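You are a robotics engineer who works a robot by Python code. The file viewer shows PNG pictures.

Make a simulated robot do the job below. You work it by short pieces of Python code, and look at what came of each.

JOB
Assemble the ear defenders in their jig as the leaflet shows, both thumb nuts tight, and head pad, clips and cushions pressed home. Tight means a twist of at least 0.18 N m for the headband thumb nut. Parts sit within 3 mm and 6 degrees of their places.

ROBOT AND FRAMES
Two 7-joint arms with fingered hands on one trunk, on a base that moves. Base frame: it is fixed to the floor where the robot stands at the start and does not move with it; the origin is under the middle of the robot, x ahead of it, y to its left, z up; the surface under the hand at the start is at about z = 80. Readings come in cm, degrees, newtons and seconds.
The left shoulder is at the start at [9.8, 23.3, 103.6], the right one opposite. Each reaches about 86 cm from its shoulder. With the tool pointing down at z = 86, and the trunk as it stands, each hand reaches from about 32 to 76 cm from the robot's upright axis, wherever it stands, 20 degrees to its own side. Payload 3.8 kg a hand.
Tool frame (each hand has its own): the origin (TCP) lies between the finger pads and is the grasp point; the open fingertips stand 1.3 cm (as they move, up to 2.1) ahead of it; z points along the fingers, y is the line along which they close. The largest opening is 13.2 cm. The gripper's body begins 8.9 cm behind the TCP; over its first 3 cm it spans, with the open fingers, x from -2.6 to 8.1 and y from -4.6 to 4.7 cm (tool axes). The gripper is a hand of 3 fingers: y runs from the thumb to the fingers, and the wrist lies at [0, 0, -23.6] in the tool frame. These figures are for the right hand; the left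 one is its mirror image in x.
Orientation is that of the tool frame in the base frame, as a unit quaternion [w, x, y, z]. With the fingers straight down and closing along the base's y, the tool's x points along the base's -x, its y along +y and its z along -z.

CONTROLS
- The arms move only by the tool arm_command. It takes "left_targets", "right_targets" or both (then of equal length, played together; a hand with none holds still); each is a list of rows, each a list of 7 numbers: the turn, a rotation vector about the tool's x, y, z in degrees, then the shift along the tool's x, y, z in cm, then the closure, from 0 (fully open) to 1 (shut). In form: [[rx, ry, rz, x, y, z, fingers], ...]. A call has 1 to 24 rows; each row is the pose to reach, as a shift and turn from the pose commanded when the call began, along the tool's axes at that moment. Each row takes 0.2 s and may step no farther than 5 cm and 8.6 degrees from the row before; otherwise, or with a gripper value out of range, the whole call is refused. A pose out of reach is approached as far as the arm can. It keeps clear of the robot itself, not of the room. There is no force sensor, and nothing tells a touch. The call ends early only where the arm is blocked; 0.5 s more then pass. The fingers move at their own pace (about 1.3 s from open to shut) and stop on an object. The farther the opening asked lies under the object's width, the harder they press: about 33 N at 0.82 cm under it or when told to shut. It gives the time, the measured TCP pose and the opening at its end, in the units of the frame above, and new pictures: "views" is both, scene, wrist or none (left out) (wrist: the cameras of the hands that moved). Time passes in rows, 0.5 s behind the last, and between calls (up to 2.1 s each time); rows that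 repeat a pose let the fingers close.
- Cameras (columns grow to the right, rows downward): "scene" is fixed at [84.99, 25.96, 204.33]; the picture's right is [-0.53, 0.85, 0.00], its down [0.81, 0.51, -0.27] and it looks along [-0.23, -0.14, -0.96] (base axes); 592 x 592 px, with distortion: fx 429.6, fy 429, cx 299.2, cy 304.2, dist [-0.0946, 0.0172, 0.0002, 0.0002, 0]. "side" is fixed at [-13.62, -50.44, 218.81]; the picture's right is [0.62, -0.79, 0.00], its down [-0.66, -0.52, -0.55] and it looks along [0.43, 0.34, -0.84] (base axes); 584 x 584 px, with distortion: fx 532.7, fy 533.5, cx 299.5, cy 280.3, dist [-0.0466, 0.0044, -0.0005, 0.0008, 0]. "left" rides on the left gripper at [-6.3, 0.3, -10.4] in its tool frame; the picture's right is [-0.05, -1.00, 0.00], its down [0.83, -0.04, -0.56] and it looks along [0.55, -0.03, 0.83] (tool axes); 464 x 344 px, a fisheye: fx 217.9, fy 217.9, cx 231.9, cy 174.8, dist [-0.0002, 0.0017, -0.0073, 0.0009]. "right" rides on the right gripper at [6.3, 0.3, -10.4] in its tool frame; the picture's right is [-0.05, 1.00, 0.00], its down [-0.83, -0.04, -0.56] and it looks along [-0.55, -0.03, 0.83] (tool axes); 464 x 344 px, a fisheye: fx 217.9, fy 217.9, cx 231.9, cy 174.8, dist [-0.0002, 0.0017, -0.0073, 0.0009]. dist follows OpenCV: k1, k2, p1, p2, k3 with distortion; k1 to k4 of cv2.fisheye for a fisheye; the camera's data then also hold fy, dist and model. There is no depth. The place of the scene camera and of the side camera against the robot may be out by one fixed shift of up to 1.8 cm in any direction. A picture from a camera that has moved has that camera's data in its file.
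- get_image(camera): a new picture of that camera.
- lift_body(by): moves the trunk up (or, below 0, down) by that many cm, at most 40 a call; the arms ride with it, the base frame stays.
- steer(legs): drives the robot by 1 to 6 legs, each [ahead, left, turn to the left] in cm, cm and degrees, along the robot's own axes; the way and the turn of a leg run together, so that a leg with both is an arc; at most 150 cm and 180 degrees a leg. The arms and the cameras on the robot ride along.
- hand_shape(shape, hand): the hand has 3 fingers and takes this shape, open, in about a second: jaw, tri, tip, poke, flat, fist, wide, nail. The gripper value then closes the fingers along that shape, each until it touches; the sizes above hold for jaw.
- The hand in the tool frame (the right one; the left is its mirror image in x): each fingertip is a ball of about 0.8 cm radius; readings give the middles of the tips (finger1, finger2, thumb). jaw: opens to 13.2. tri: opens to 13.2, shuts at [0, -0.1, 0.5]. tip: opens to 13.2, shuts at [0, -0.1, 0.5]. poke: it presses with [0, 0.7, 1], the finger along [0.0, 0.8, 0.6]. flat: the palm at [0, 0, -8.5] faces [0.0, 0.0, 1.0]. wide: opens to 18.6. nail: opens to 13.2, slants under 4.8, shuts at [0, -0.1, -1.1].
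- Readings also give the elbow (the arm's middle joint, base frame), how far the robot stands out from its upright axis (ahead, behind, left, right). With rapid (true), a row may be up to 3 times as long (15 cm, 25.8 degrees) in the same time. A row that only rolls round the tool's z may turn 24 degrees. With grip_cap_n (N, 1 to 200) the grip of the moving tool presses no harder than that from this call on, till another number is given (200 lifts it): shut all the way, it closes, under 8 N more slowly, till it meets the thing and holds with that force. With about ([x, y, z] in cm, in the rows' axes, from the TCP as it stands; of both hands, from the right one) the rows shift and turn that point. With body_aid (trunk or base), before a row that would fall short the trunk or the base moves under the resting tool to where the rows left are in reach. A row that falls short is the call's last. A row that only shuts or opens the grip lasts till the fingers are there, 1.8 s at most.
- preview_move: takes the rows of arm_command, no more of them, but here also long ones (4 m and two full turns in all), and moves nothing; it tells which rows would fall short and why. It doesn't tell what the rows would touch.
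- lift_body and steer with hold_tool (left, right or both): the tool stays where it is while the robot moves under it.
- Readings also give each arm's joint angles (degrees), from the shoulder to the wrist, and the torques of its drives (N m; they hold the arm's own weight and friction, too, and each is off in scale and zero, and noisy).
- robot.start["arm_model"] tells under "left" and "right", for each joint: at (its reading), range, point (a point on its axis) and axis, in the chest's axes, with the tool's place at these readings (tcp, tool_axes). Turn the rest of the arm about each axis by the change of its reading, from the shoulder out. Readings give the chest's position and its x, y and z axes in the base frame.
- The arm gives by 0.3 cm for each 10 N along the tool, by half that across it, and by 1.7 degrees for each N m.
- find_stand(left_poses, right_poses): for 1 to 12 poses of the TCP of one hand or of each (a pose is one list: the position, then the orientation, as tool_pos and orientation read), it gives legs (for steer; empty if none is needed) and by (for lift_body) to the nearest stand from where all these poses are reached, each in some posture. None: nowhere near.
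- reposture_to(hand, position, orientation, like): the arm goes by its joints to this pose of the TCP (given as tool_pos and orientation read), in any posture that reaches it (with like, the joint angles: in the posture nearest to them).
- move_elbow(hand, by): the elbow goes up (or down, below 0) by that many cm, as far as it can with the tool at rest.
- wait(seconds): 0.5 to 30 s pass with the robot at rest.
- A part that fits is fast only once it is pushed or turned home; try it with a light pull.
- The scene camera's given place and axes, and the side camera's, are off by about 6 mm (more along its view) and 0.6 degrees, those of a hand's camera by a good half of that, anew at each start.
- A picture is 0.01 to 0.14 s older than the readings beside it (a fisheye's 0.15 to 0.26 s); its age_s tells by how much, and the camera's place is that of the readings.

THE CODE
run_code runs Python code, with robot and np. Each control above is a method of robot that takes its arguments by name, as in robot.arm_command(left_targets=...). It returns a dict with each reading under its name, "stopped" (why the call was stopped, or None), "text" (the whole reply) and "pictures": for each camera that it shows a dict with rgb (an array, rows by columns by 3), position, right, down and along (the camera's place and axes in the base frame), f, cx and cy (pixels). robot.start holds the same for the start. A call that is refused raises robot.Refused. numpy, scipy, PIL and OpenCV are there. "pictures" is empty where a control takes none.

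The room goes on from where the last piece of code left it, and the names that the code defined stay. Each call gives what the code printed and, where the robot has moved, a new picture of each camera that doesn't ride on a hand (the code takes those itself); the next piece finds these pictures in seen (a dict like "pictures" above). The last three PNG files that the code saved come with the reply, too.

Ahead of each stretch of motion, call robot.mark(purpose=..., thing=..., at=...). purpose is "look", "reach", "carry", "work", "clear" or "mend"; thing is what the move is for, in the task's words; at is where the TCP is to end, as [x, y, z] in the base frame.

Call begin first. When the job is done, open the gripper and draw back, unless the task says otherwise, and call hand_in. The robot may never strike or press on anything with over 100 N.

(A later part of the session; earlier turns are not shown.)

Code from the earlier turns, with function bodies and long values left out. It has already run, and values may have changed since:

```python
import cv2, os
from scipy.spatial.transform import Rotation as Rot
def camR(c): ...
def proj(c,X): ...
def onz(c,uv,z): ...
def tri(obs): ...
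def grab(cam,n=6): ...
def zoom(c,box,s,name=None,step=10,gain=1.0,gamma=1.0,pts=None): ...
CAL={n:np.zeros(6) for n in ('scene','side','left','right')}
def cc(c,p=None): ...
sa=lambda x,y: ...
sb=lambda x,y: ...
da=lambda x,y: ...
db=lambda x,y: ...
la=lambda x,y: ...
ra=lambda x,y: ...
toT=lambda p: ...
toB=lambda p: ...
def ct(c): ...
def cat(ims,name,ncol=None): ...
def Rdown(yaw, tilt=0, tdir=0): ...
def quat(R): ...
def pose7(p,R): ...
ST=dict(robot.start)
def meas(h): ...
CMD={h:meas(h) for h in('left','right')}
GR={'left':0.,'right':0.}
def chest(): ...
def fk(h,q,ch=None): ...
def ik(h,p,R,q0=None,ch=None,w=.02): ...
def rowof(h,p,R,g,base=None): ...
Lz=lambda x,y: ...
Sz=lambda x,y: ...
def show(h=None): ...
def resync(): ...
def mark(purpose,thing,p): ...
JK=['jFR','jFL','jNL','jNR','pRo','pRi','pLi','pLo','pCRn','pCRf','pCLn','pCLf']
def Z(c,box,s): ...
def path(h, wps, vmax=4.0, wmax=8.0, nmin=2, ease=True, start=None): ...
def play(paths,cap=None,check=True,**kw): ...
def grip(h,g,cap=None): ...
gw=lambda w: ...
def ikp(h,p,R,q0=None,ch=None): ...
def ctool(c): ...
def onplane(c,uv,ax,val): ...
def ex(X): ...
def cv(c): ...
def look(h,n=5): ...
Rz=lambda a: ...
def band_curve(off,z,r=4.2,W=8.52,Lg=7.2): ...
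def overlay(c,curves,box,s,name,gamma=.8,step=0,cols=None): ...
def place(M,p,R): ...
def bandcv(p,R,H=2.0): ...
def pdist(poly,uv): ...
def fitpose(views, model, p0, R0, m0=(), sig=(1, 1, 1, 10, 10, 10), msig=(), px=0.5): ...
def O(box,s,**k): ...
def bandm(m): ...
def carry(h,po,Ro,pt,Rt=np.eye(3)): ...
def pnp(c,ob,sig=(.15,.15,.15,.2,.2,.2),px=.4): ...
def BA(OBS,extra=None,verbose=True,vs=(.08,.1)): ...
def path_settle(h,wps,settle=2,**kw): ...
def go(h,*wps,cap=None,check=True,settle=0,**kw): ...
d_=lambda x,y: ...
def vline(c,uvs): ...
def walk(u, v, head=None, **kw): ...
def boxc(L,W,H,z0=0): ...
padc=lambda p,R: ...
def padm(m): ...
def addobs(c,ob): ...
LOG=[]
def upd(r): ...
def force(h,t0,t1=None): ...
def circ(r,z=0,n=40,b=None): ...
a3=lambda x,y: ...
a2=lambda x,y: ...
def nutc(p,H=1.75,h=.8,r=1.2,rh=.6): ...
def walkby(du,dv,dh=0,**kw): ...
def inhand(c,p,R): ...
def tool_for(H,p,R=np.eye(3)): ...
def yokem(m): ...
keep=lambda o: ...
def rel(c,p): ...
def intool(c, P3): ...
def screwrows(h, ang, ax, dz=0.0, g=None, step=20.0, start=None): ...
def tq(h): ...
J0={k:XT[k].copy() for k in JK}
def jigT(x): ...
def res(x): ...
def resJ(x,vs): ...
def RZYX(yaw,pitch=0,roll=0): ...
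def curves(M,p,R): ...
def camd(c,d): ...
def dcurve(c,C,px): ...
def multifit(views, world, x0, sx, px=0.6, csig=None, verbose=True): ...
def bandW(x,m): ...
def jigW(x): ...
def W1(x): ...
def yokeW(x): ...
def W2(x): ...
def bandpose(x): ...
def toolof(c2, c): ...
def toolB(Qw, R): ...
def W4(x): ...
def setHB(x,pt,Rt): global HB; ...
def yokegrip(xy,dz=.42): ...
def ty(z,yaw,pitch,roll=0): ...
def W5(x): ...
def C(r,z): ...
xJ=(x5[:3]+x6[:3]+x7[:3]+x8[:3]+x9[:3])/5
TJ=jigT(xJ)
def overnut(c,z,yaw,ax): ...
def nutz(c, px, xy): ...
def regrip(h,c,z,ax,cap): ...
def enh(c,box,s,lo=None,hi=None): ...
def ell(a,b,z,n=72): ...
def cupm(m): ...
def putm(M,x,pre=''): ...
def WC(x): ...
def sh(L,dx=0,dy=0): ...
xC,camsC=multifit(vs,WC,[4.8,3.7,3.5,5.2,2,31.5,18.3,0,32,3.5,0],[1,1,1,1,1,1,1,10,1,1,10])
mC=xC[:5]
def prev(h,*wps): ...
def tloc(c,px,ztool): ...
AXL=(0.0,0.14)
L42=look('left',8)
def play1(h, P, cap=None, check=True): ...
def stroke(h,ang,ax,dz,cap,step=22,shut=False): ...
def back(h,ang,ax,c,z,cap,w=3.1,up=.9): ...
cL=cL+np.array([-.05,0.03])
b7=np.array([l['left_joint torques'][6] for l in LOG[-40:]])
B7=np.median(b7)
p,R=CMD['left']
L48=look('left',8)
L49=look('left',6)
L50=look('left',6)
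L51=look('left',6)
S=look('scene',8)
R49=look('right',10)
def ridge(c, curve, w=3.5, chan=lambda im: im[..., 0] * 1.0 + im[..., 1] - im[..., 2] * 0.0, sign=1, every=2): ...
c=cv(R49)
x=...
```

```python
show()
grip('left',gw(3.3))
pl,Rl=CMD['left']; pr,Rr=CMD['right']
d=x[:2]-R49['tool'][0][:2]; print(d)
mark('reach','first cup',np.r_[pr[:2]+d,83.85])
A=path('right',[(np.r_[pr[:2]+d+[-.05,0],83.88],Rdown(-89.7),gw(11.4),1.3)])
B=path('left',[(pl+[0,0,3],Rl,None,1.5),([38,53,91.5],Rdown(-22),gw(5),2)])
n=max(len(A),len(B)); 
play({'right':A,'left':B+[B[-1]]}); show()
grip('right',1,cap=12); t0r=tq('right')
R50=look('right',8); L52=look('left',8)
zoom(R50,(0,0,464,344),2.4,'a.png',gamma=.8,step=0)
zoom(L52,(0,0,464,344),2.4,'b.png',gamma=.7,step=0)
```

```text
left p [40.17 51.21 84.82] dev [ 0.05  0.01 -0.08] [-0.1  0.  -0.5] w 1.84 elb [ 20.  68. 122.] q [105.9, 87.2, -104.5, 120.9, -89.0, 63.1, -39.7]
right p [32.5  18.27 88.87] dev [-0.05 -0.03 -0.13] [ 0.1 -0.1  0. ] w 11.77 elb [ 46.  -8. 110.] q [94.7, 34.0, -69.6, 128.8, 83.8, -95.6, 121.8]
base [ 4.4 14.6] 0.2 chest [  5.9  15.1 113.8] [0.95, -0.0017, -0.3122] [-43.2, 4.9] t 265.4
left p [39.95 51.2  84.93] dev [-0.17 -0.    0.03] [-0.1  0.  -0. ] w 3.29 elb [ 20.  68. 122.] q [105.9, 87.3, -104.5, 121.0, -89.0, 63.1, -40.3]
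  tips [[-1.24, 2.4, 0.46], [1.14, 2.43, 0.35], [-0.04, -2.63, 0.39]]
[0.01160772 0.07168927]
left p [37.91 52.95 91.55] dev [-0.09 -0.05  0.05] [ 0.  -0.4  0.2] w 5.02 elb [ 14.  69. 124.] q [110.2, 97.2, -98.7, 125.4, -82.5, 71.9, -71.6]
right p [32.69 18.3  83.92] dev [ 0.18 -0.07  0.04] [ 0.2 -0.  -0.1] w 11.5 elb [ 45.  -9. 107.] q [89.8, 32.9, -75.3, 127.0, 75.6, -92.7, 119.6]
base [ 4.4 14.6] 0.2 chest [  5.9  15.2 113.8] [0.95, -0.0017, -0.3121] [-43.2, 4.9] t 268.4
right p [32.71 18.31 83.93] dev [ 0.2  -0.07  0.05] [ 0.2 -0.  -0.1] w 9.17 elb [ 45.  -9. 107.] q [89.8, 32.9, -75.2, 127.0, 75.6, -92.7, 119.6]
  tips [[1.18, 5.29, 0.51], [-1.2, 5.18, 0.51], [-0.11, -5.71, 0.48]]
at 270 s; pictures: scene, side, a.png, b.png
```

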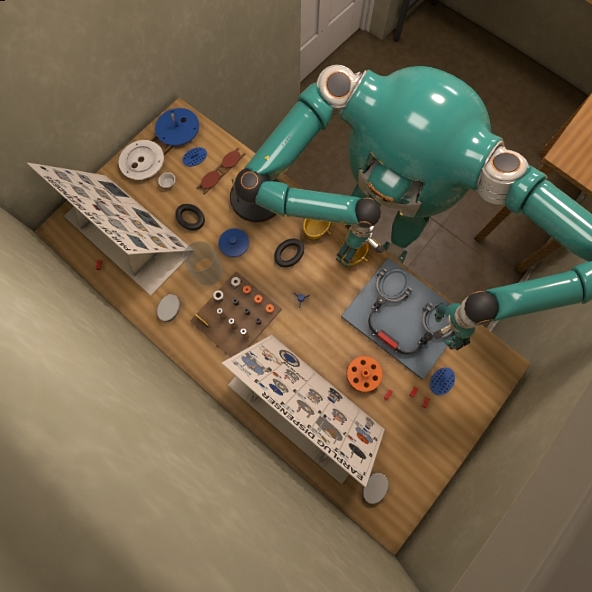

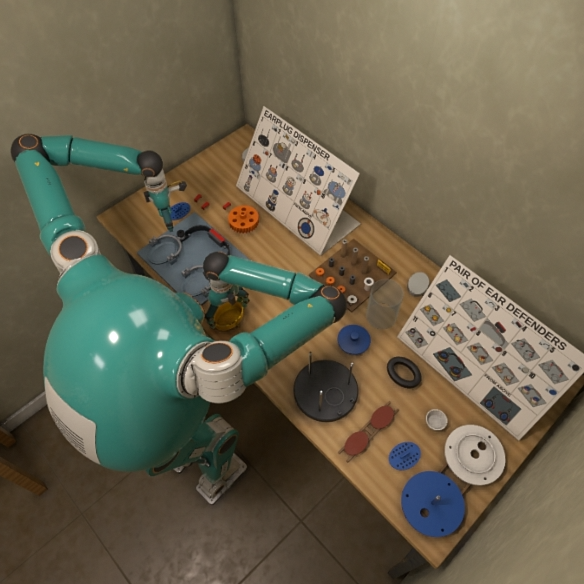

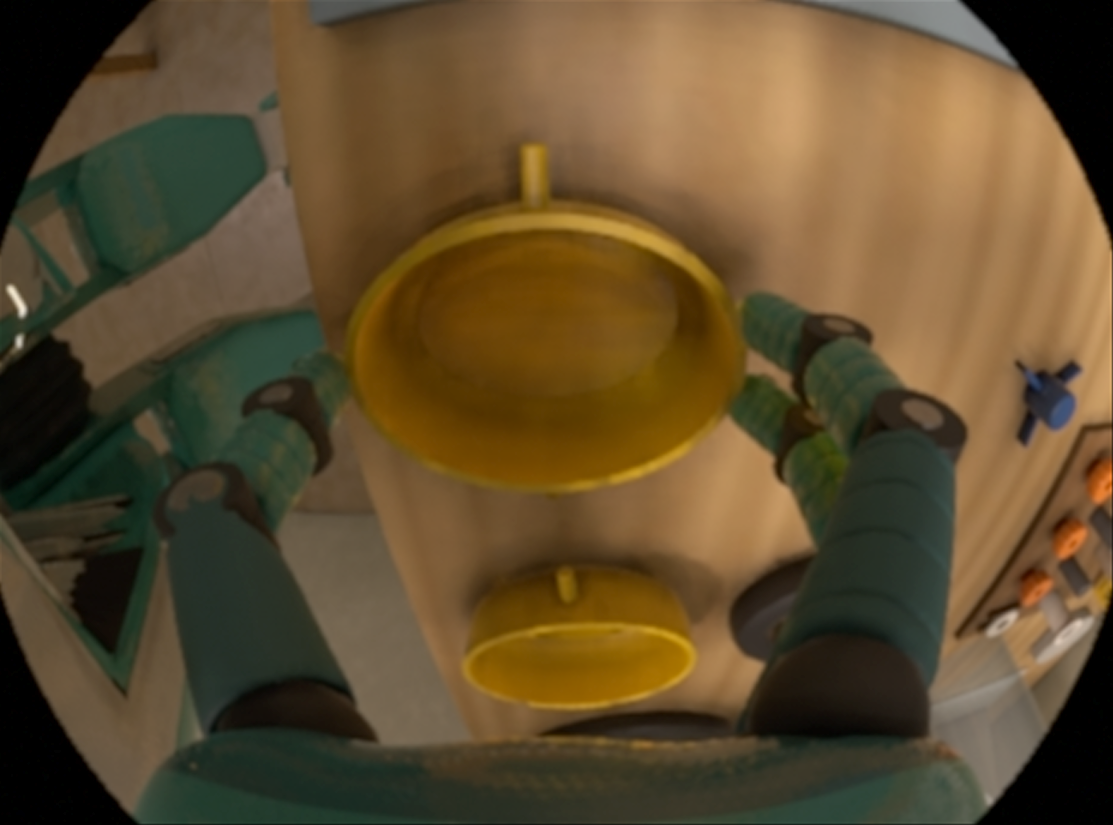

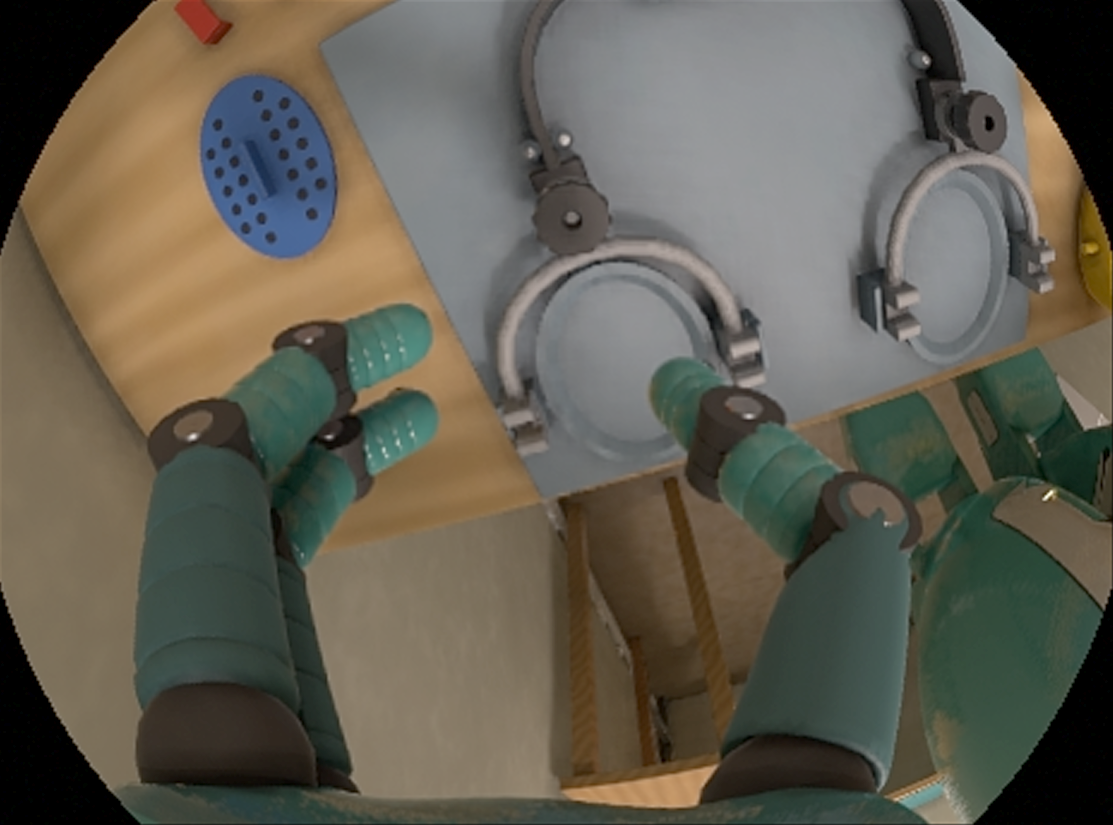

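```python
def yel(im): return im[...,0]+im[...,1]
def fitcup(c,x0,pin,m=None,it=2,zs=.1,tilt=.01):
    x=np.array(x0,float)
    for i in range(it):
        W=putm(cupm(mC),x); ob=[('rim',p) for p in ridge(c,W['rim'])]+pin*3
        x,_=multifit([(c,ob)],lambda z:putm(cupm(mC),z),x,[1,1,zs,10,tilt,tilt],csig=[[1e-3]*6],verbose=False)
    return x
mC=np.array([4.89,3.68,3.58,5.2,2.2])
c=cv(R50); xc=fitcup(c,[32.7,18.3,80.0,0,0,0],O((0,0),2.4,p=[(534,146)])); print(xc,R50['tool'][0])
overlay(c,list(putm(cupm(mC),xc).values()),np.array([130,40,330,220]),4,'a.png',gamma=.8,step=10)
def inh(c,x): p,R=c['tool']; return R.T@(x[:3]-p),R.T@RZYX(*x[3:6])
HC=inh(R50,xc); print(HC[0])
cat([zoom(L52,(345,80,455,160),7,None,gamma=.6),zoom(L52,(195,100,330,205),5.7,None,gamma=.6)],'b.png',1)
```

```text
[ 3.27448092e+01  1.81494362e+01  7.98206296e+01  1.31814137e+00
 -1.27801088e-03 -6.07359037e-04] [32.80165476 18.19349915 83.84663257]
[-0.02642148 -0.06271747  4.02607023]
at 270 s; pictures: a.png, b.png
```

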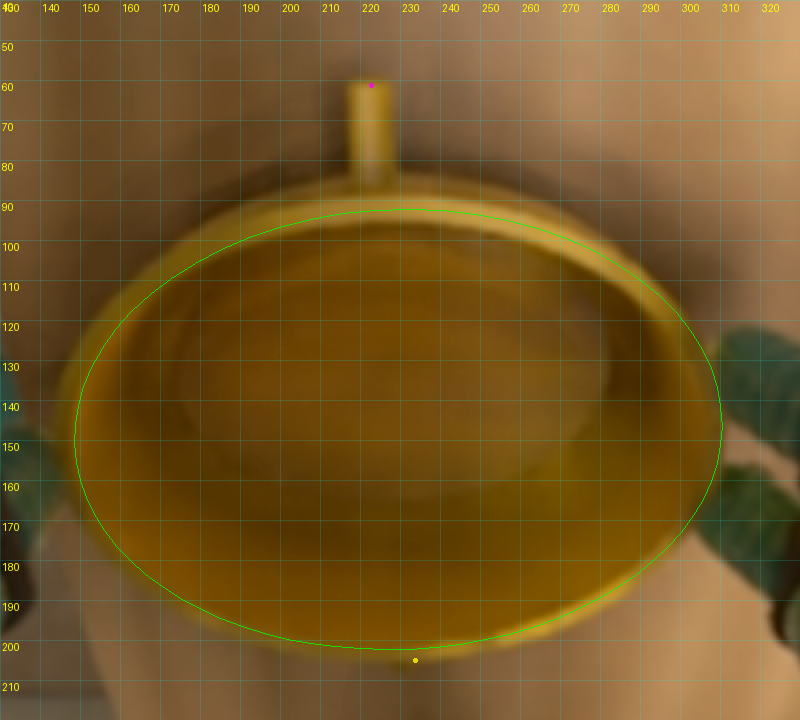

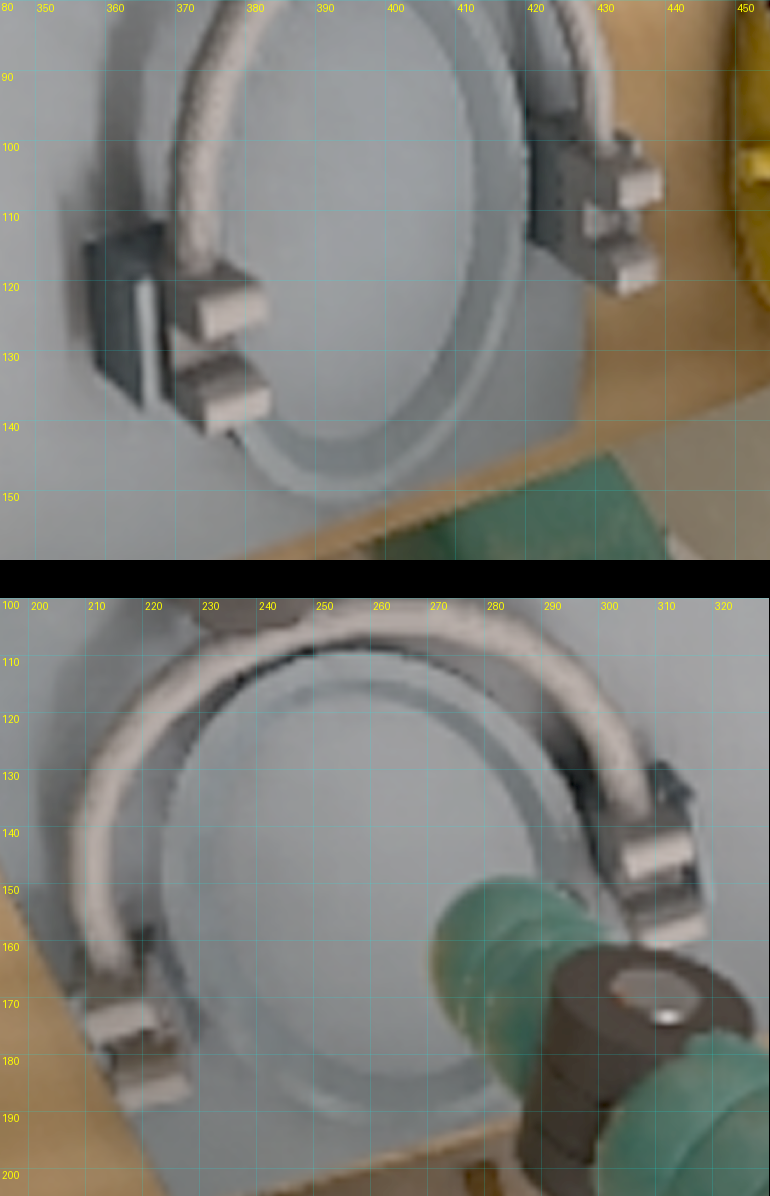

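```python
o52=O((0,0),2.4,pLi=[(564,139)],pLo=[(530,151)],pRi=[(926,60)],jFL=[(319,44)],jNL=[(541,498)])+O((345,80),7,jNR=[(577,427)])
o52+=O((345,80),7,RpA=[(235,312)],RpD=[(237,410)],RmA=[(640,186)],RmD=[(638,274)],Rr=[(250,465),(330,492),(420,455),(490,350),(522,200),(505,70)])
o52+=O((195,100),5.7,LmA=[(657,853-598)],LmD=[(670,930-598)],LpA=[(119,1020-598)],LpD=[(152,1090-598)],Lr=[(175,850-598),(215,730-598),(290,675-598),(390,667-598),(490,720-598),(560,830-598),(300,1085-598),(400,1112-598),(480,1098-598)])
def WS(x):
    W=jigW(x[:3])
    for k,c0 in (('R',x[3:6]),('L',x[6:9])):
        for s_,sv in (('p',1),('m',-1)):
            for t_,su in (('A',1),('D',-1)): W[k+s_+t_]=np.r_[c0[:2],x[9]]+Rz(c0[2])@np.array([su*.79,sv*4.785,0])
    T=jigT(x[:3]); W['Rr']=T(ell(x[10],x[11],x[12])+[x[13],32.23,0]); W['Lr']=T(ell(x[10],x[11],x[12])+[x[13],49.25,0]); return W
xS,cS=multifit([(cv(L52),o52)],WS,[*xJ,32.6,34.1,1.2,32.25,51.1,1.2,84.1,4.3,3.2,81.7,33],[.03,.03,.05,1,1,5,1,1,5,.08,1,1,.2,1])
print(TJ([[xS[13],32.23,0],[xS[13],49.25,0]]))
CR=xS[3:6].copy(); CL=xS[6:9].copy()
def toolC(H,p,R): Rt=R@H[1].T; return np.array(p)-Rt@H[0],Rt
pr,Rr=CMD['right']; offR=np.array([-.02,.1,0])
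pt_,Rt_=toolC(HC,np.r_[CR[:2],82.9],Rz(CR[2])); pt_=pt_+offR; pt_[2]=pr[2]+(82.75-80.07); print(pt_)
mark('carry','first cup into the right yoke',np.r_[pt_[:2],84.98])
go('right',(pr+[0,0,3],Rr,1,1.5),(pr+[0,3,5.5],Rt_,1,2.5),(pt_+[0,-2.5,2.8],Rt_,1,2.5),(pt_+[0,0,1.2],Rt_,1,1.2),(pt_,Rt_,1,.8),settle=2,cap=12)
R51=look('right',8); L53=look('left',8)
zoom(R51,(110,20,350,240),4.5,'a.png',gamma=.7,step=10)
zoom(L53,(330,40,464,170),7,'b.png',gamma=.7,step=10)
```

```text
left [ 0.04 -0.16  0.02  0.2  -0.02  0.1 ] pLi[-0.0, 0.1] pLo[-0.5, 0.4] pRi[-0.3, 0.3] jFL[0.1, -1.1] jNL[0.4, -0.3] jNR[-0.5, -0.1] RpA[-0.3, 0.2] RpD[-0.2, -0.2] RmA[0.6, 0.2] RmD[0.3, -0.2] Rr[2.7] Rr[0.2] Rr[0.1] Rr[0.3] Rr[0.5] Rr[0.7] LmA[0.3, -0.2] LmD[0.6, 0.1] LpA[-0.5, 0.2] LpD[-0.3, 0.1] Lr[0.0] Lr[0.4] Lr[-0.0] Lr[-0.1] Lr[-0.3] Lr[-0.7] Lr[-0.6] Lr[-1.0] Lr[0.1]
x [-0.49  1.97  1.2  32.66 33.83  1.49 32.37 51.08  1.18 83.87  4.86  3.61
 81.79 33.08] 
sd [0.03 0.03 0.05 0.09 0.1  0.47 0.08 0.05 0.44 0.11 0.04 0.06 0.11 0.07]
[[32.77932146 34.02618332  0.        ]
 [32.42098286 51.04241068  0.        ]]
[32.69352494 33.9772481  86.56      ]
right p [32.57 33.93 86.58] dev [-0.12 -0.04  0.02] [-0.  -0.2  0. ] w 8.9 elb [ 43.   6. 109.] q [100.5, 8.5, -72.9, 95.9, 79.9, -93.4, 114.3]
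at 273 s; pictures: scene, side, a.png, b.png
```

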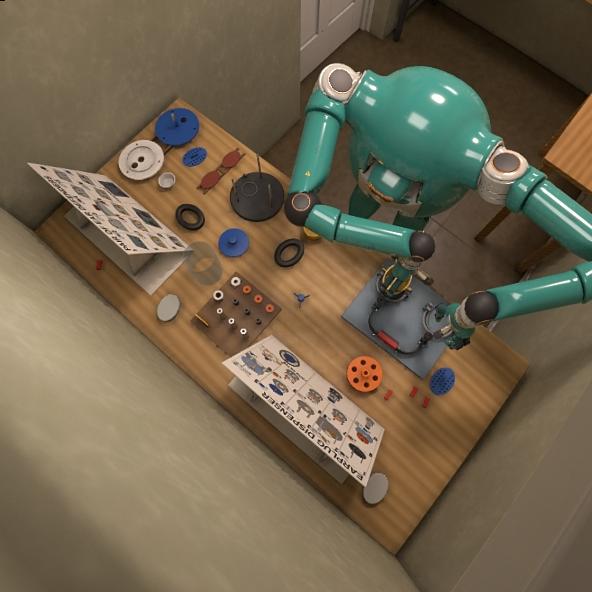

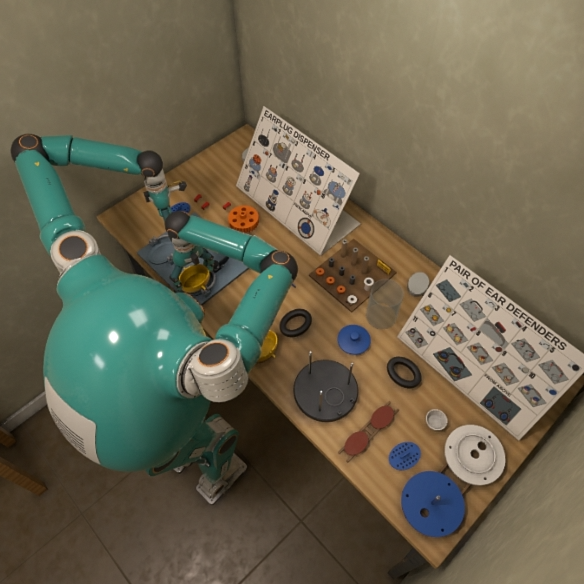

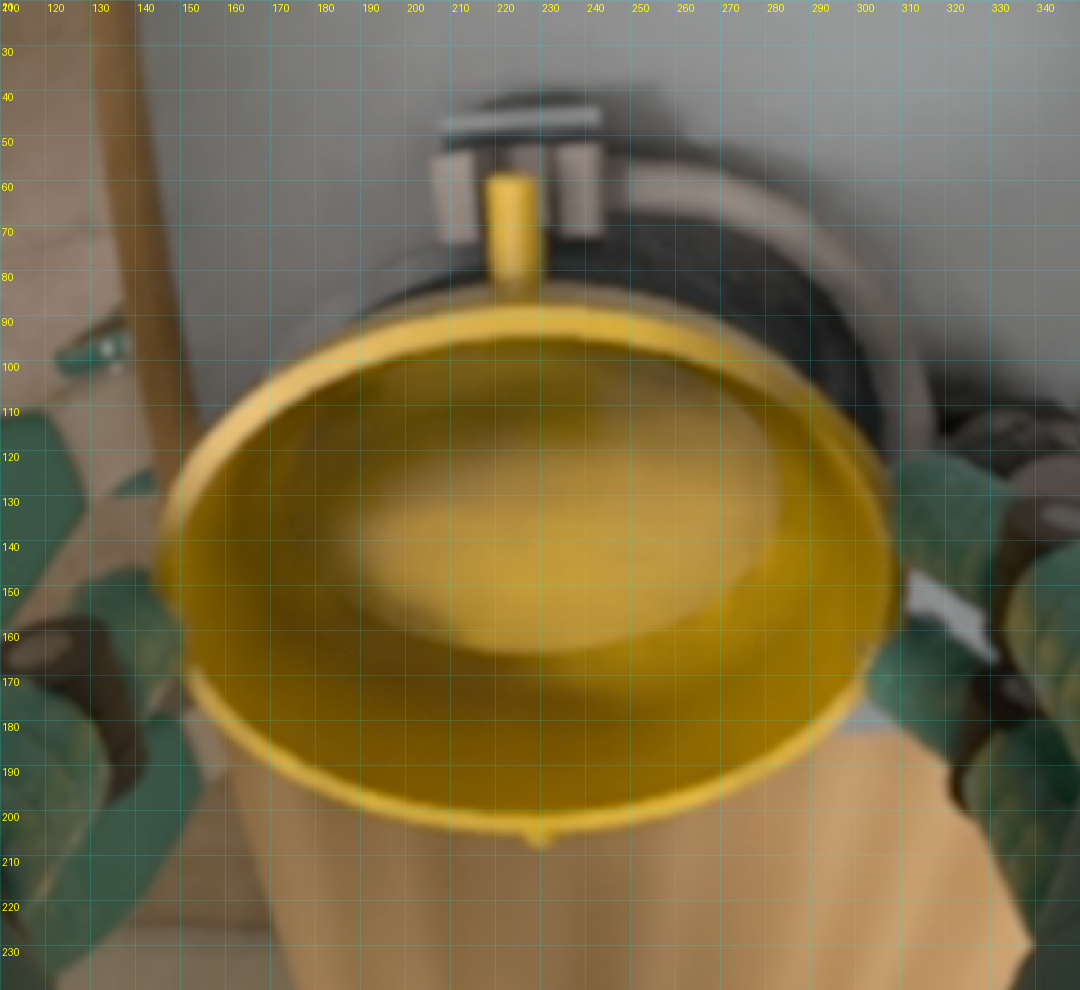

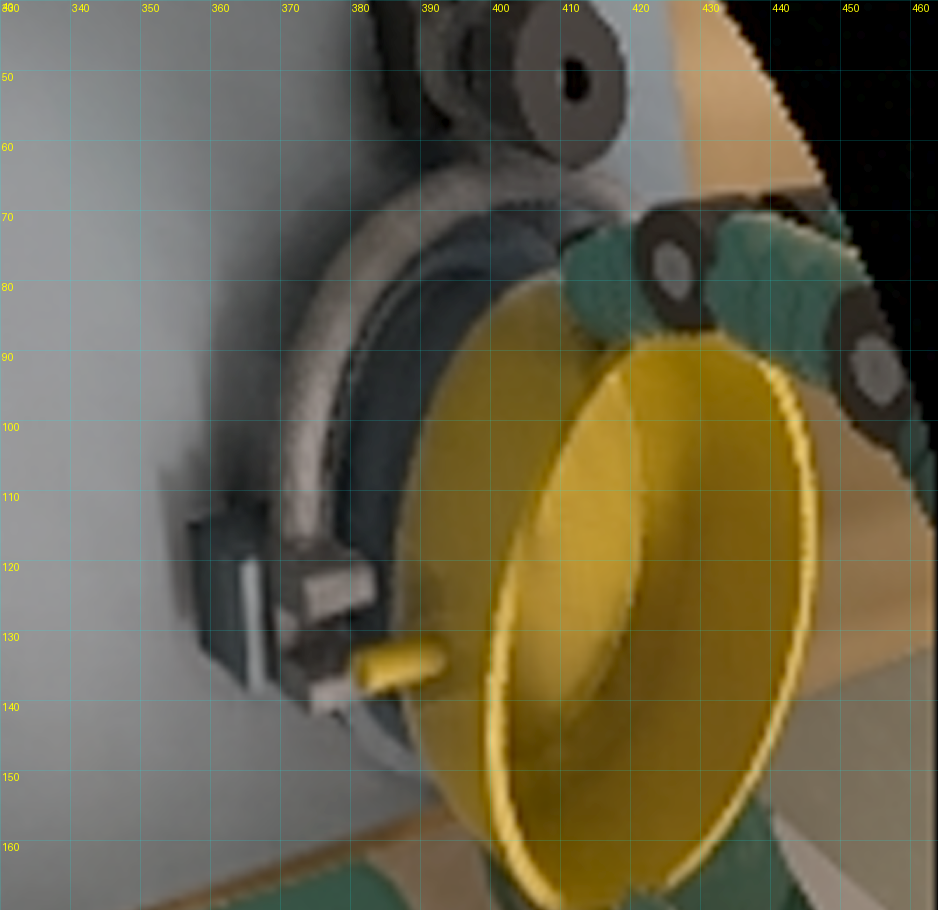

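```python
oa=O((110,20),4.5,RpA=[(580,191)],RpD=[(455,199)],p=[(512,175)],m=[(540,846)],rim=[(185,490),(250,405),(350,350),(450,325),(540,319),(650,333),(750,370),(840,450),(892,560),(205,685),(280,762),(400,808),(540,824),(680,800),(790,750),(850,700)])
ob=O((330,40),7,RpA=[(339,592)],p=[(360,670)],rim=[(520,560),(497,680),(505,800),(545,880),(700,342),(780,390),(810,500),(800,640),(760,770),(700,865),(580,430)])+[o for o in o52 if o[0] in('pLi','pLo','pRi','jFL','jNL','LmA','LmD','LpA','LpD')]
def WP(x):
    W=WS(xS); W.update(putm(cupm(mC),x)); return W
x,cc=multifit([(cv(R51),oa),(cv(L53),ob)],WP,[32.66,33.85,82.75,1.5,0,0],[1,1,1,10,5,5])
W=WP(x); print(W['p'],W['m'],(W['RpA']+W['RpD'])/2,(W['RmA']+W['RmD'])/2, ST['right_fingertips'])
```

```text
right [-0.09  0.04  0.06  0.08  0.04 -0.06] RpA[-0.4, -0.3] RpD[0.8, -0.3] p[-0.2, 1.4] m[-0.3, -1.4] rim[-0.7] rim[0.3] rim[0.1] rim[-0.2] rim[-0.0] rim[0.3] rim[0.5] rim[-1.1] rim[-0.5] rim[-0.9] rim[0.8] rim[-0.0] rim[-0.0] rim[-0.6] rim[-0.3] rim[0.5]
left [ 0.05 -0.08  0.01  0.01  0.    0.09] RpA[-0.1, 0.1] p[0.0, 0.6] rim[0.1] rim[-0.2] rim[-1.3] rim[-2.5] rim[-2.3] rim[-1.0] rim[-0.8] rim[-0.7] rim[0.1] rim[0.9] rim[-0.5] pLi[0.2, 0.1] pLo[-0.2, 0.4] pRi[-0.4, 0.3] jFL[0.1, -1.2] jNL[0.5, -0.1] LmA[0.5, -0.3] LmD[0.8, 0.1] LpA[-0.3, 0.4] LpD[-0.0, 0.3]
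x [32.5  33.59 82.74 -0.35 -1.6  -1.77] 
sd [0.05 0.05 0.07 0.37 0.63 0.58]
[[32.47805257 38.85471958 84.77394485]] [[32.40615461 28.45990145 85.0942363 ]] [32.5321116  38.61643006 83.86859248] [32.78133373 29.04967574 83.86859248] [[1.13, 5.22, 0.49], [-1.11, 5.1, 0.56], [-0.11, -5.71, 0.48]]
at 273 s; pictures: none, as the robot has not moved
```

```python
def moveobj(h,x,pt,Rt):
    # tool command that takes the held thing from pose x to (pt,Rt)
    p,R=CMD[h]; Ro=RZYX(*x[3:6]); dR=Rt@Ro.T; return np.array(pt)+dR@(p-x[:3]),dR@R
Rt=RZYX(1.2,-.6,-.6); tgt=np.array([32.68,33.92,81.17])
a=moveobj('right',x,tgt+[0,0,1.3],Rt); b=moveobj('right',x,tgt+[0,0,.03],Rt); t0r=tq('right')
go('right',(*a,1,.3),(*b,1,.45),settle=2,cap=12); print(force('right',t0r).round(1))
R52=look('right',8); L54=look('left',8)
zoom(R52,(110,20,350,240),4.5,'a.png',gamma=.7,step=10)
zoom(L54,(330,40,464,170),7,'b.png',gamma=.7,step=10)
```

```text
right p [33.16 34.31 85.07] dev [0.23 0.07 0.04] [ 0.1 -0.  -0.1] w 8.85 elb [ 43.   5. 108.] q [98.7, 8.8, -73.6, 94.8, 78.6, -91.2, 111.0]
[-0.  -0.2  3.4]
at 275 s; pictures: scene, side, a.png, b.png
```

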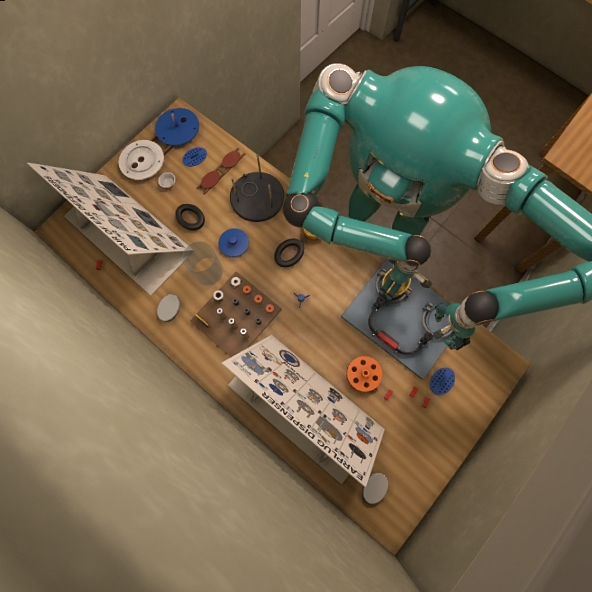

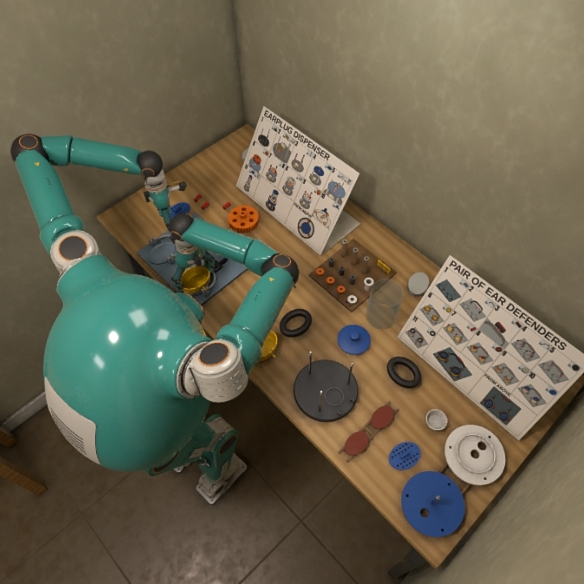

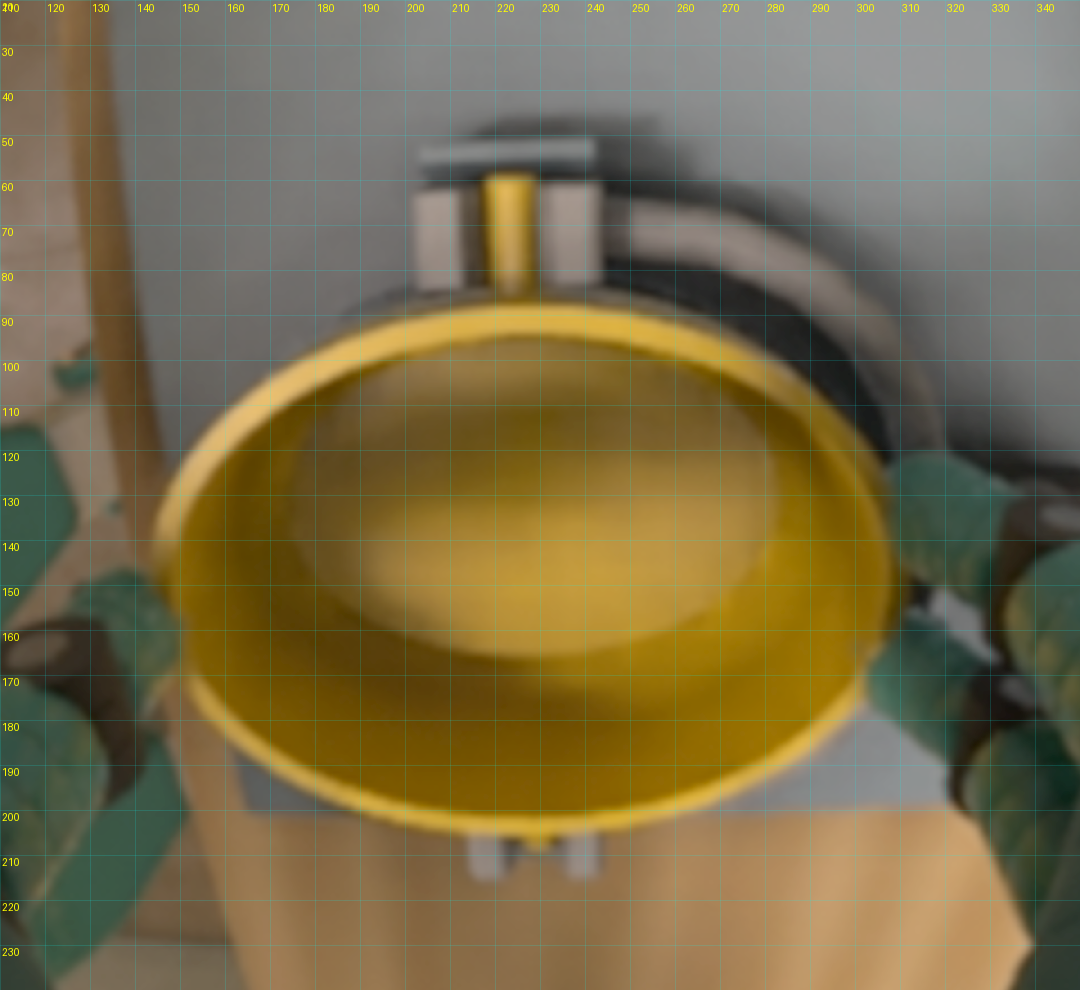

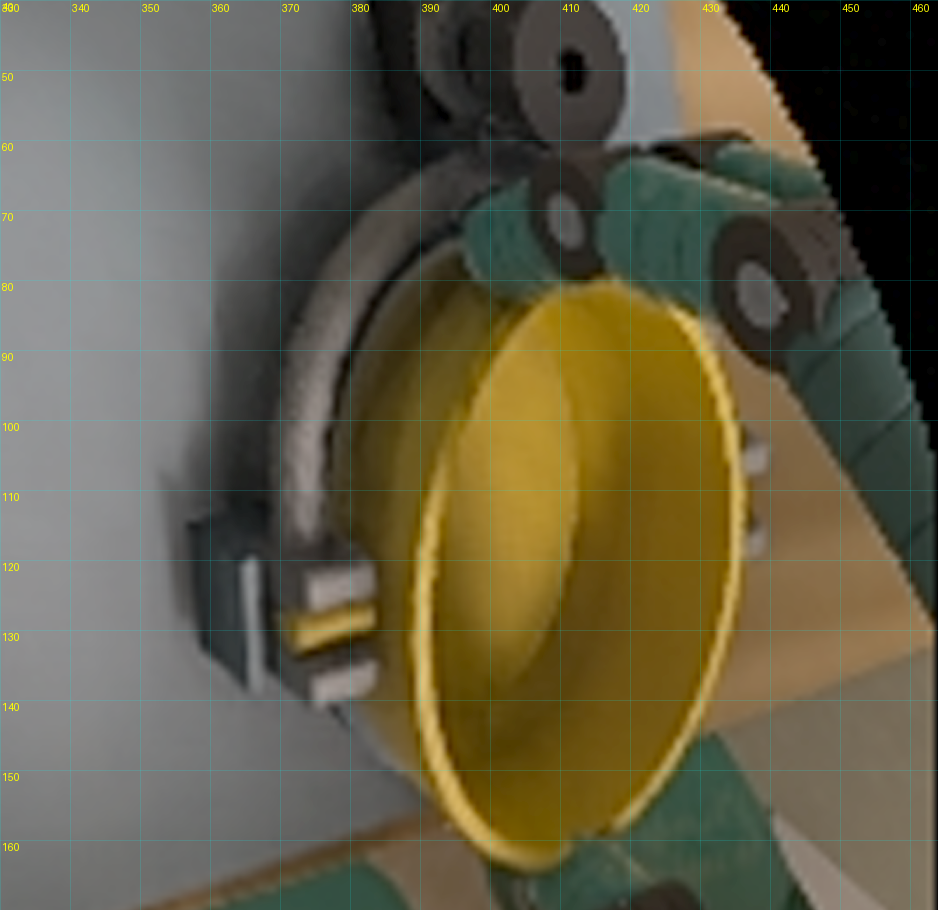

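```python
grip('right',gw(10.0))
pr,Rr=CMD['right']; pl,Rl=CMD['left']
mark('reach','second cup',[33.13,4.0,83.7])
A=path('right',[(pr+[0,0,3],Rr,None,1.3),([37,26,96],Rdown(-90),gw(8)),([46,0,101],Rdown(-90),gw(5)),([48,-25,101],Rdown(-90),gw(4))],vmax=4.5)
B=path('left',[([37,44,93],Rdown(-45),gw(8)),([34,20,93],Rdown(-80),gw(11.6)),([33.15,6,91],Rdown(-85),gw(11.6)),([33.13,4.0,88.5],Rdown(-85.2),gw(11.6))],vmax=4)
B=[(pl,Rl,GR['left'])]*6+B
n=max(len(A),len(B))+2; print(len(A),len(B))
play({'right':A+[A[-1]]*(n-len(A)),'left':B}); show()
R53=look('right',8); L55=look('left',8); S=look('scene',8); D=look('side',8)
zoom(R53,(0,0,464,344),2.4,'a.png',gamma=.8,step=0)
overlay(cv(L55),list(WC(xC).values())[3:6],np.array([0,0,464,344]),2.4,'b.png')
cat([zoom(D,(130,205,265,315),6,None,gamma=.7,step=10),zoom(S,(360,255,475,365),6,None,gamma=.7,step=10)],'c.png',2)
```

```text
right p [33.16 34.3  85.02] dev [ 0.23  0.06 -0.01] [ 0.1 -0.  -0.1] w 10.06 elb [ 43.   5. 108.] q [98.6, 8.8, -73.7, 94.8, 78.6, -91.1, 111.0]
  tips [[1.19, 5.75, 0.59], [-1.21, 5.69, 0.59], [0.04, -6.12, 0.37]]
20 21
left p [33.02  3.89 88.45] dev [-0.11 -0.11 -0.05] [-0.2 -0.2  0.1] w 11.7 elb [ 38.  32. 122.] q [124.7, 11.4, -89.7, 102.5, -80.8, 70.0, -68.9]
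right p [ 48.11 -25.09 100.97] dev [ 0.11 -0.09 -0.03] [ 0.   0.  -0.3] w 4.13 elb [ 21. -37. 125.] q [77.8, 113.0, -54.7, 111.0, 109.8, -87.9, 29.6]
base [ 4.4 14.6] 0.2 chest [  6.   15.1 113.7] [0.9477, -0.0017, -0.3191] [-43.2, 4.9] t 280.8
Traceback (most recent call last):
  File "code156", line 11, in <module>
    overlay(cv(L55),list(WC(xC).values())[3:6],np.array([0,0,464,344]),2.4,'b.png')
            ~~^^^^^
  File "code16", line 12, in cv
    d=cc(c,CAL[c['name']]+c.get('e',0))
TypeError: 'list' object is not callable
at 281 s; pictures: scene, side, a.png
```

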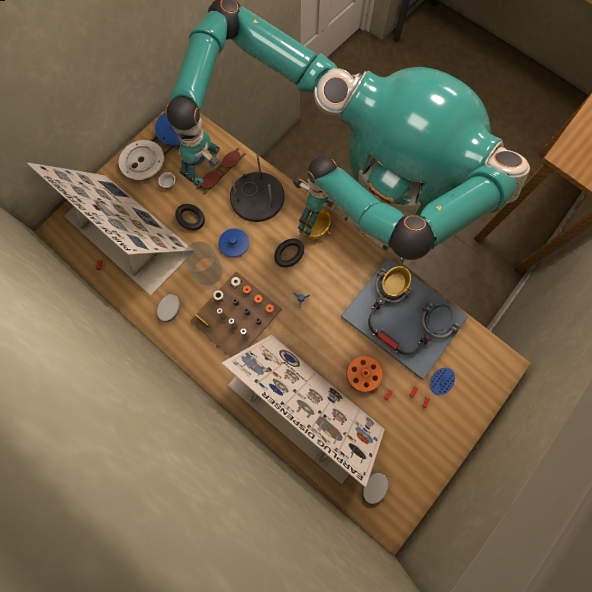

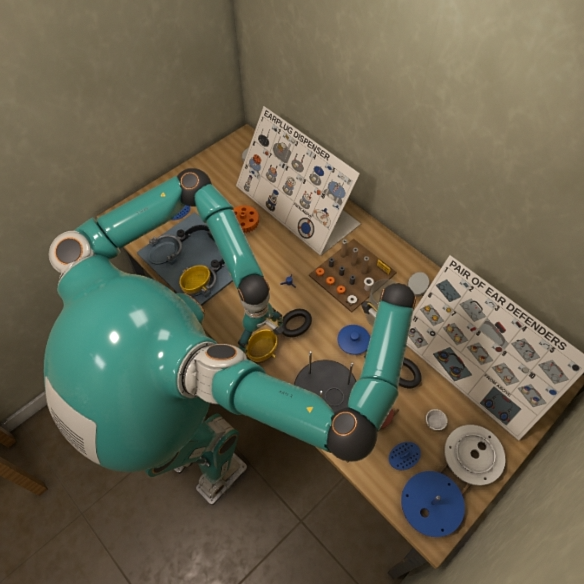

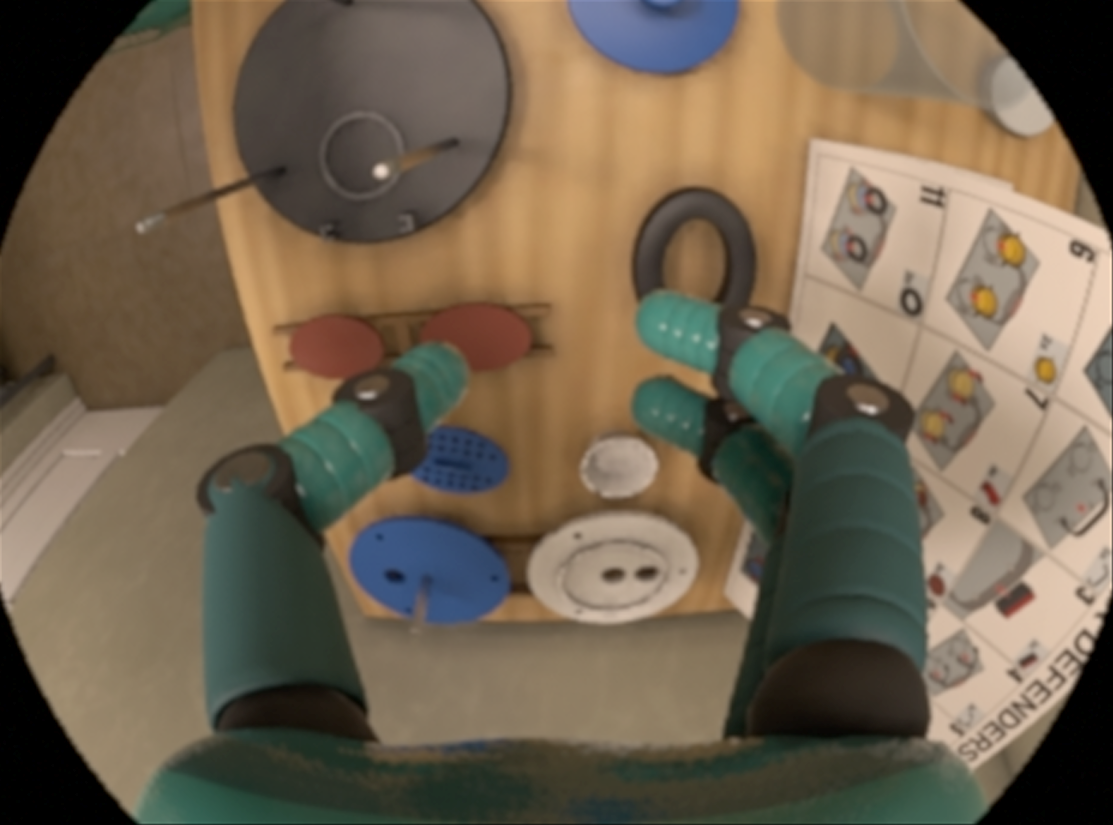

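```python
import linecache,re
def cc(c,p=None):
    p=CAL[c['name']] if p is None else p
    M=camR(c); d=dict(c); d['position']=np.array(c['position'])+p[:3]@M
    M2=Rot.from_rotvec(np.radians(p[3:])).as_matrix().T@M
    d['right'],d['down'],d['along']=M2; return d
names_=set()
for k,v in list(linecache.cache.items()):
    if str(k).startswith('code') and len(v)>2: names_|=set(re.findall(r'^def (\w+)\(',''.join(v[2]),re.M))
print(sorted(names_)); print('broken:',[n for n in names_ if not callable(globals().get(n))])
overlay(cv(L55),list(WC(xC).values())[3:6],np.array([0,0,464,344]),2.4,'b.png')
cat([zoom(D,(130,205,265,315),6,None,gamma=.7,step=10),zoom(S,(360,255,475,365),6,None,gamma=.7,step=10)],'c.png',2)
```

```text
['BA', 'C', 'O', 'RZYX', 'Rdown', 'W1', 'W2', 'W4', 'W5', 'WC', 'WP', 'WS', 'Z', 'addobs', 'back', 'bandW', 'band_curve', 'bandcv', 'bandm', 'bandpose', 'boxc', 'camR', 'camd', 'carry', 'cat', 'cc', 'chest', 'circ', 'ct', 'ctool', 'cupm', 'curves', 'cv', 'dcurve', 'ell', 'enh', 'ex', 'fitcup', 'fitpose', 'fk', 'force', 'go', 'grab', 'grip', 'ik', 'ikp', 'inh', 'inhand', 'intool', 'jigT', 'jigW', 'look', 'mark', 'meas', 'moveobj', 'multifit', 'nutc', 'nutz', 'onplane', 'onz', 'ortho', 'overlay', 'overnut', 'padm', 'path', 'path_settle', 'pdist', 'place', 'play', 'play1', 'pnp', 'pose7', 'prev', 'proj', 'putm', 'quat', 'ray', 'regrip', 'rel', 'res', 'resJ', 'resync', 'ridge', 'rowof', 'save', 'screwrows', 'setHB', 'sh', 'show', 'stroke', 'tloc', 'toolB', 'toolC', 'tool_for', 'toolof', 'tq', 'tri', 'ty', 'upd', 'vline', 'walk', 'walkby', 'yel', 'yokeW', 'yokegrip', 'yokem', 'zoom']
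broken: []
at 281 s; pictures: b.png, c.png
```

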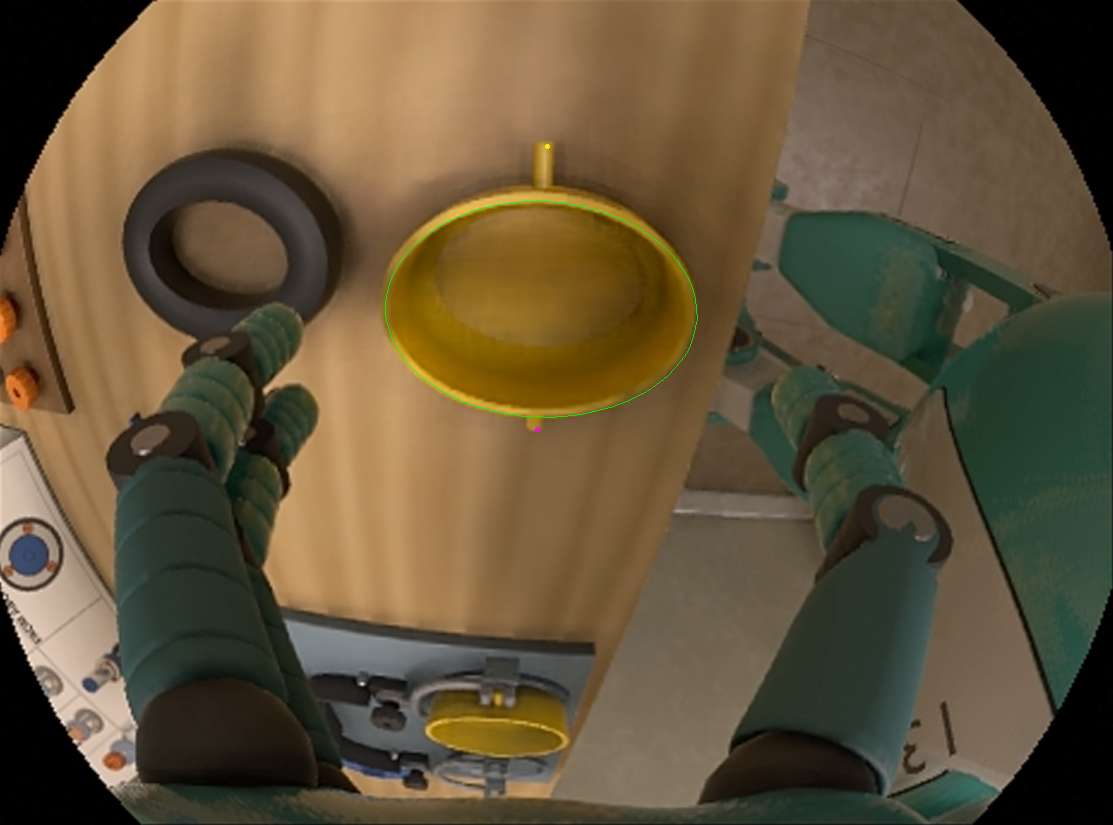

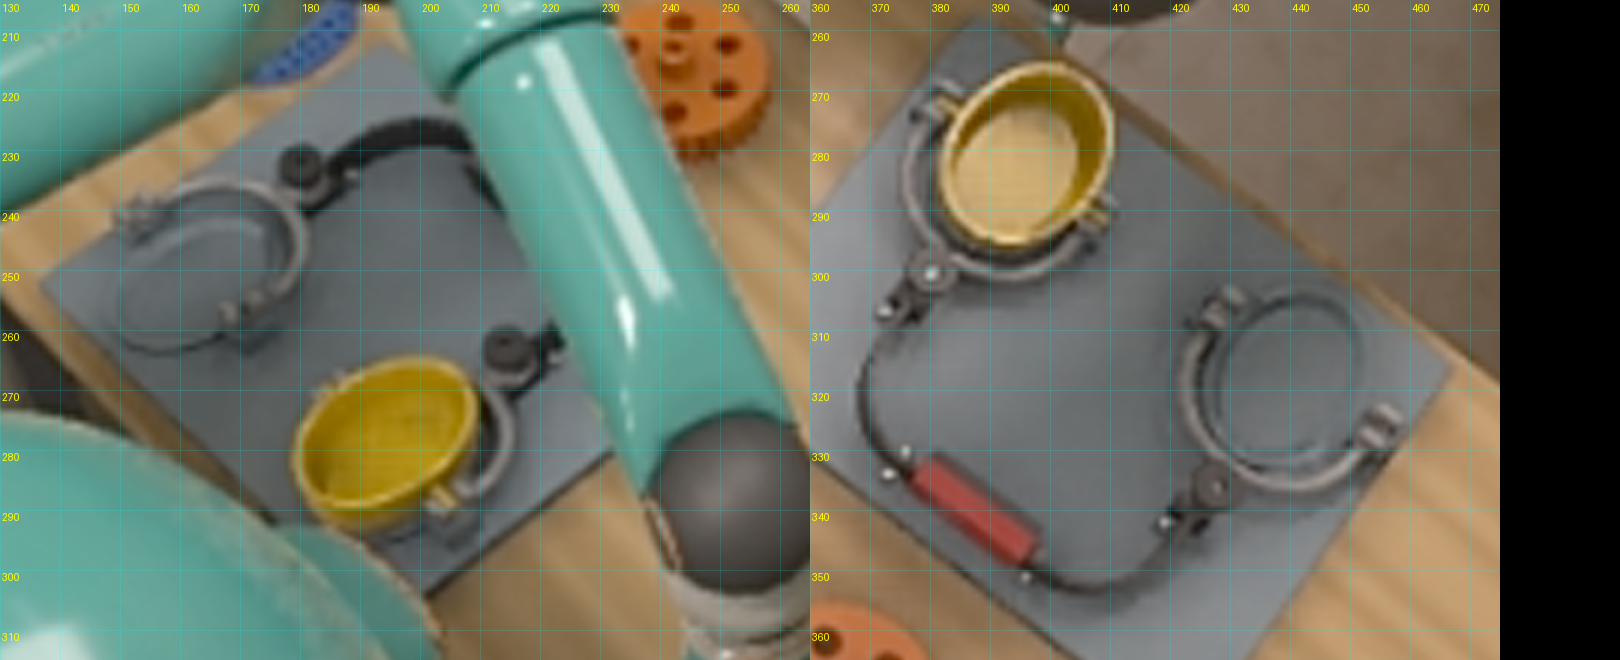

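```python
c=cv(L55); pin=O((0,0),2.4,m=[(544,143)],p=[(535,428)])
W=putm(cupm(mC),[33.2,3.95,80.07,4.85,0,0]); ob=[('rim',p) for p in ridge(c,W['rim'])]+pin*3
z,_=multifit([(c,ob)],lambda z:putm(cupm([z[3],z[4],z[5],z[6],2.2]),[z[0],z[1],80.07,z[2],0,0]),[33.2,3.95,4.85,4.89,3.68,3.5,5.2],[1,1,10,.05,.05,.1,.1],csig=[[1e-3]*6],verbose=False); print(z, L55['tool'][0])
mC=np.array([z[3],z[4],z[5],z[6],2.2])
pl,Rl=CMD['left']; d=z[:2]-L55['tool'][0][:2]; print(d)
go('left',(np.r_[pl[:2]+d,83.72],Rdown(-90+z[2]),gw(10.9),1.4))
grip('left',1,cap=12)
L56=look('left',8)
c=cv(L56); xc=fitcup(c,[*(L56['tool'][0][:2]),80.07,z[2],0,0],[]); print(xc,L56['tool'][0])
overlay(c,list(putm(cupm(mC),xc).values()),np.array([120,40,330,230]),5,'a.png',gamma=.8,step=10)
```

```text
[33.23936944  3.94338552  5.16183266  4.81618444  3.61990629  3.46414466
  5.154645  ] [33.09507069  3.86424092 88.33895759]
[0.14429875 0.0791446 ]
left p [33.31  4.16 83.68] dev [ 0.03  0.08 -0.04] [ 0.1 -0.1  0.1] w 10.93 elb [ 39.  31. 119.] q [122.1, 9.1, -94.7, 101.3, -84.8, 65.9, -67.5]
left p [33.28  4.13 83.73] dev [0.01 0.05 0.01] [-0.  -0.2  0.1] w 9.25 elb [ 39.  31. 119.] q [122.2, 9.1, -94.7, 101.4, -84.7, 65.9, -67.5]
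  tips [[-1.21, 5.3, 0.53], [1.12, 5.3, 0.49], [-0.01, -5.62, 0.35]]
[3.32762955e+01 4.03497867e+00 8.02029852e+01 8.29192988e+00
 3.26729639e-05 5.49135201e-04] [33.22707912  4.04348404 83.67556654]
at 283 s; pictures: scene, side, a.png
```

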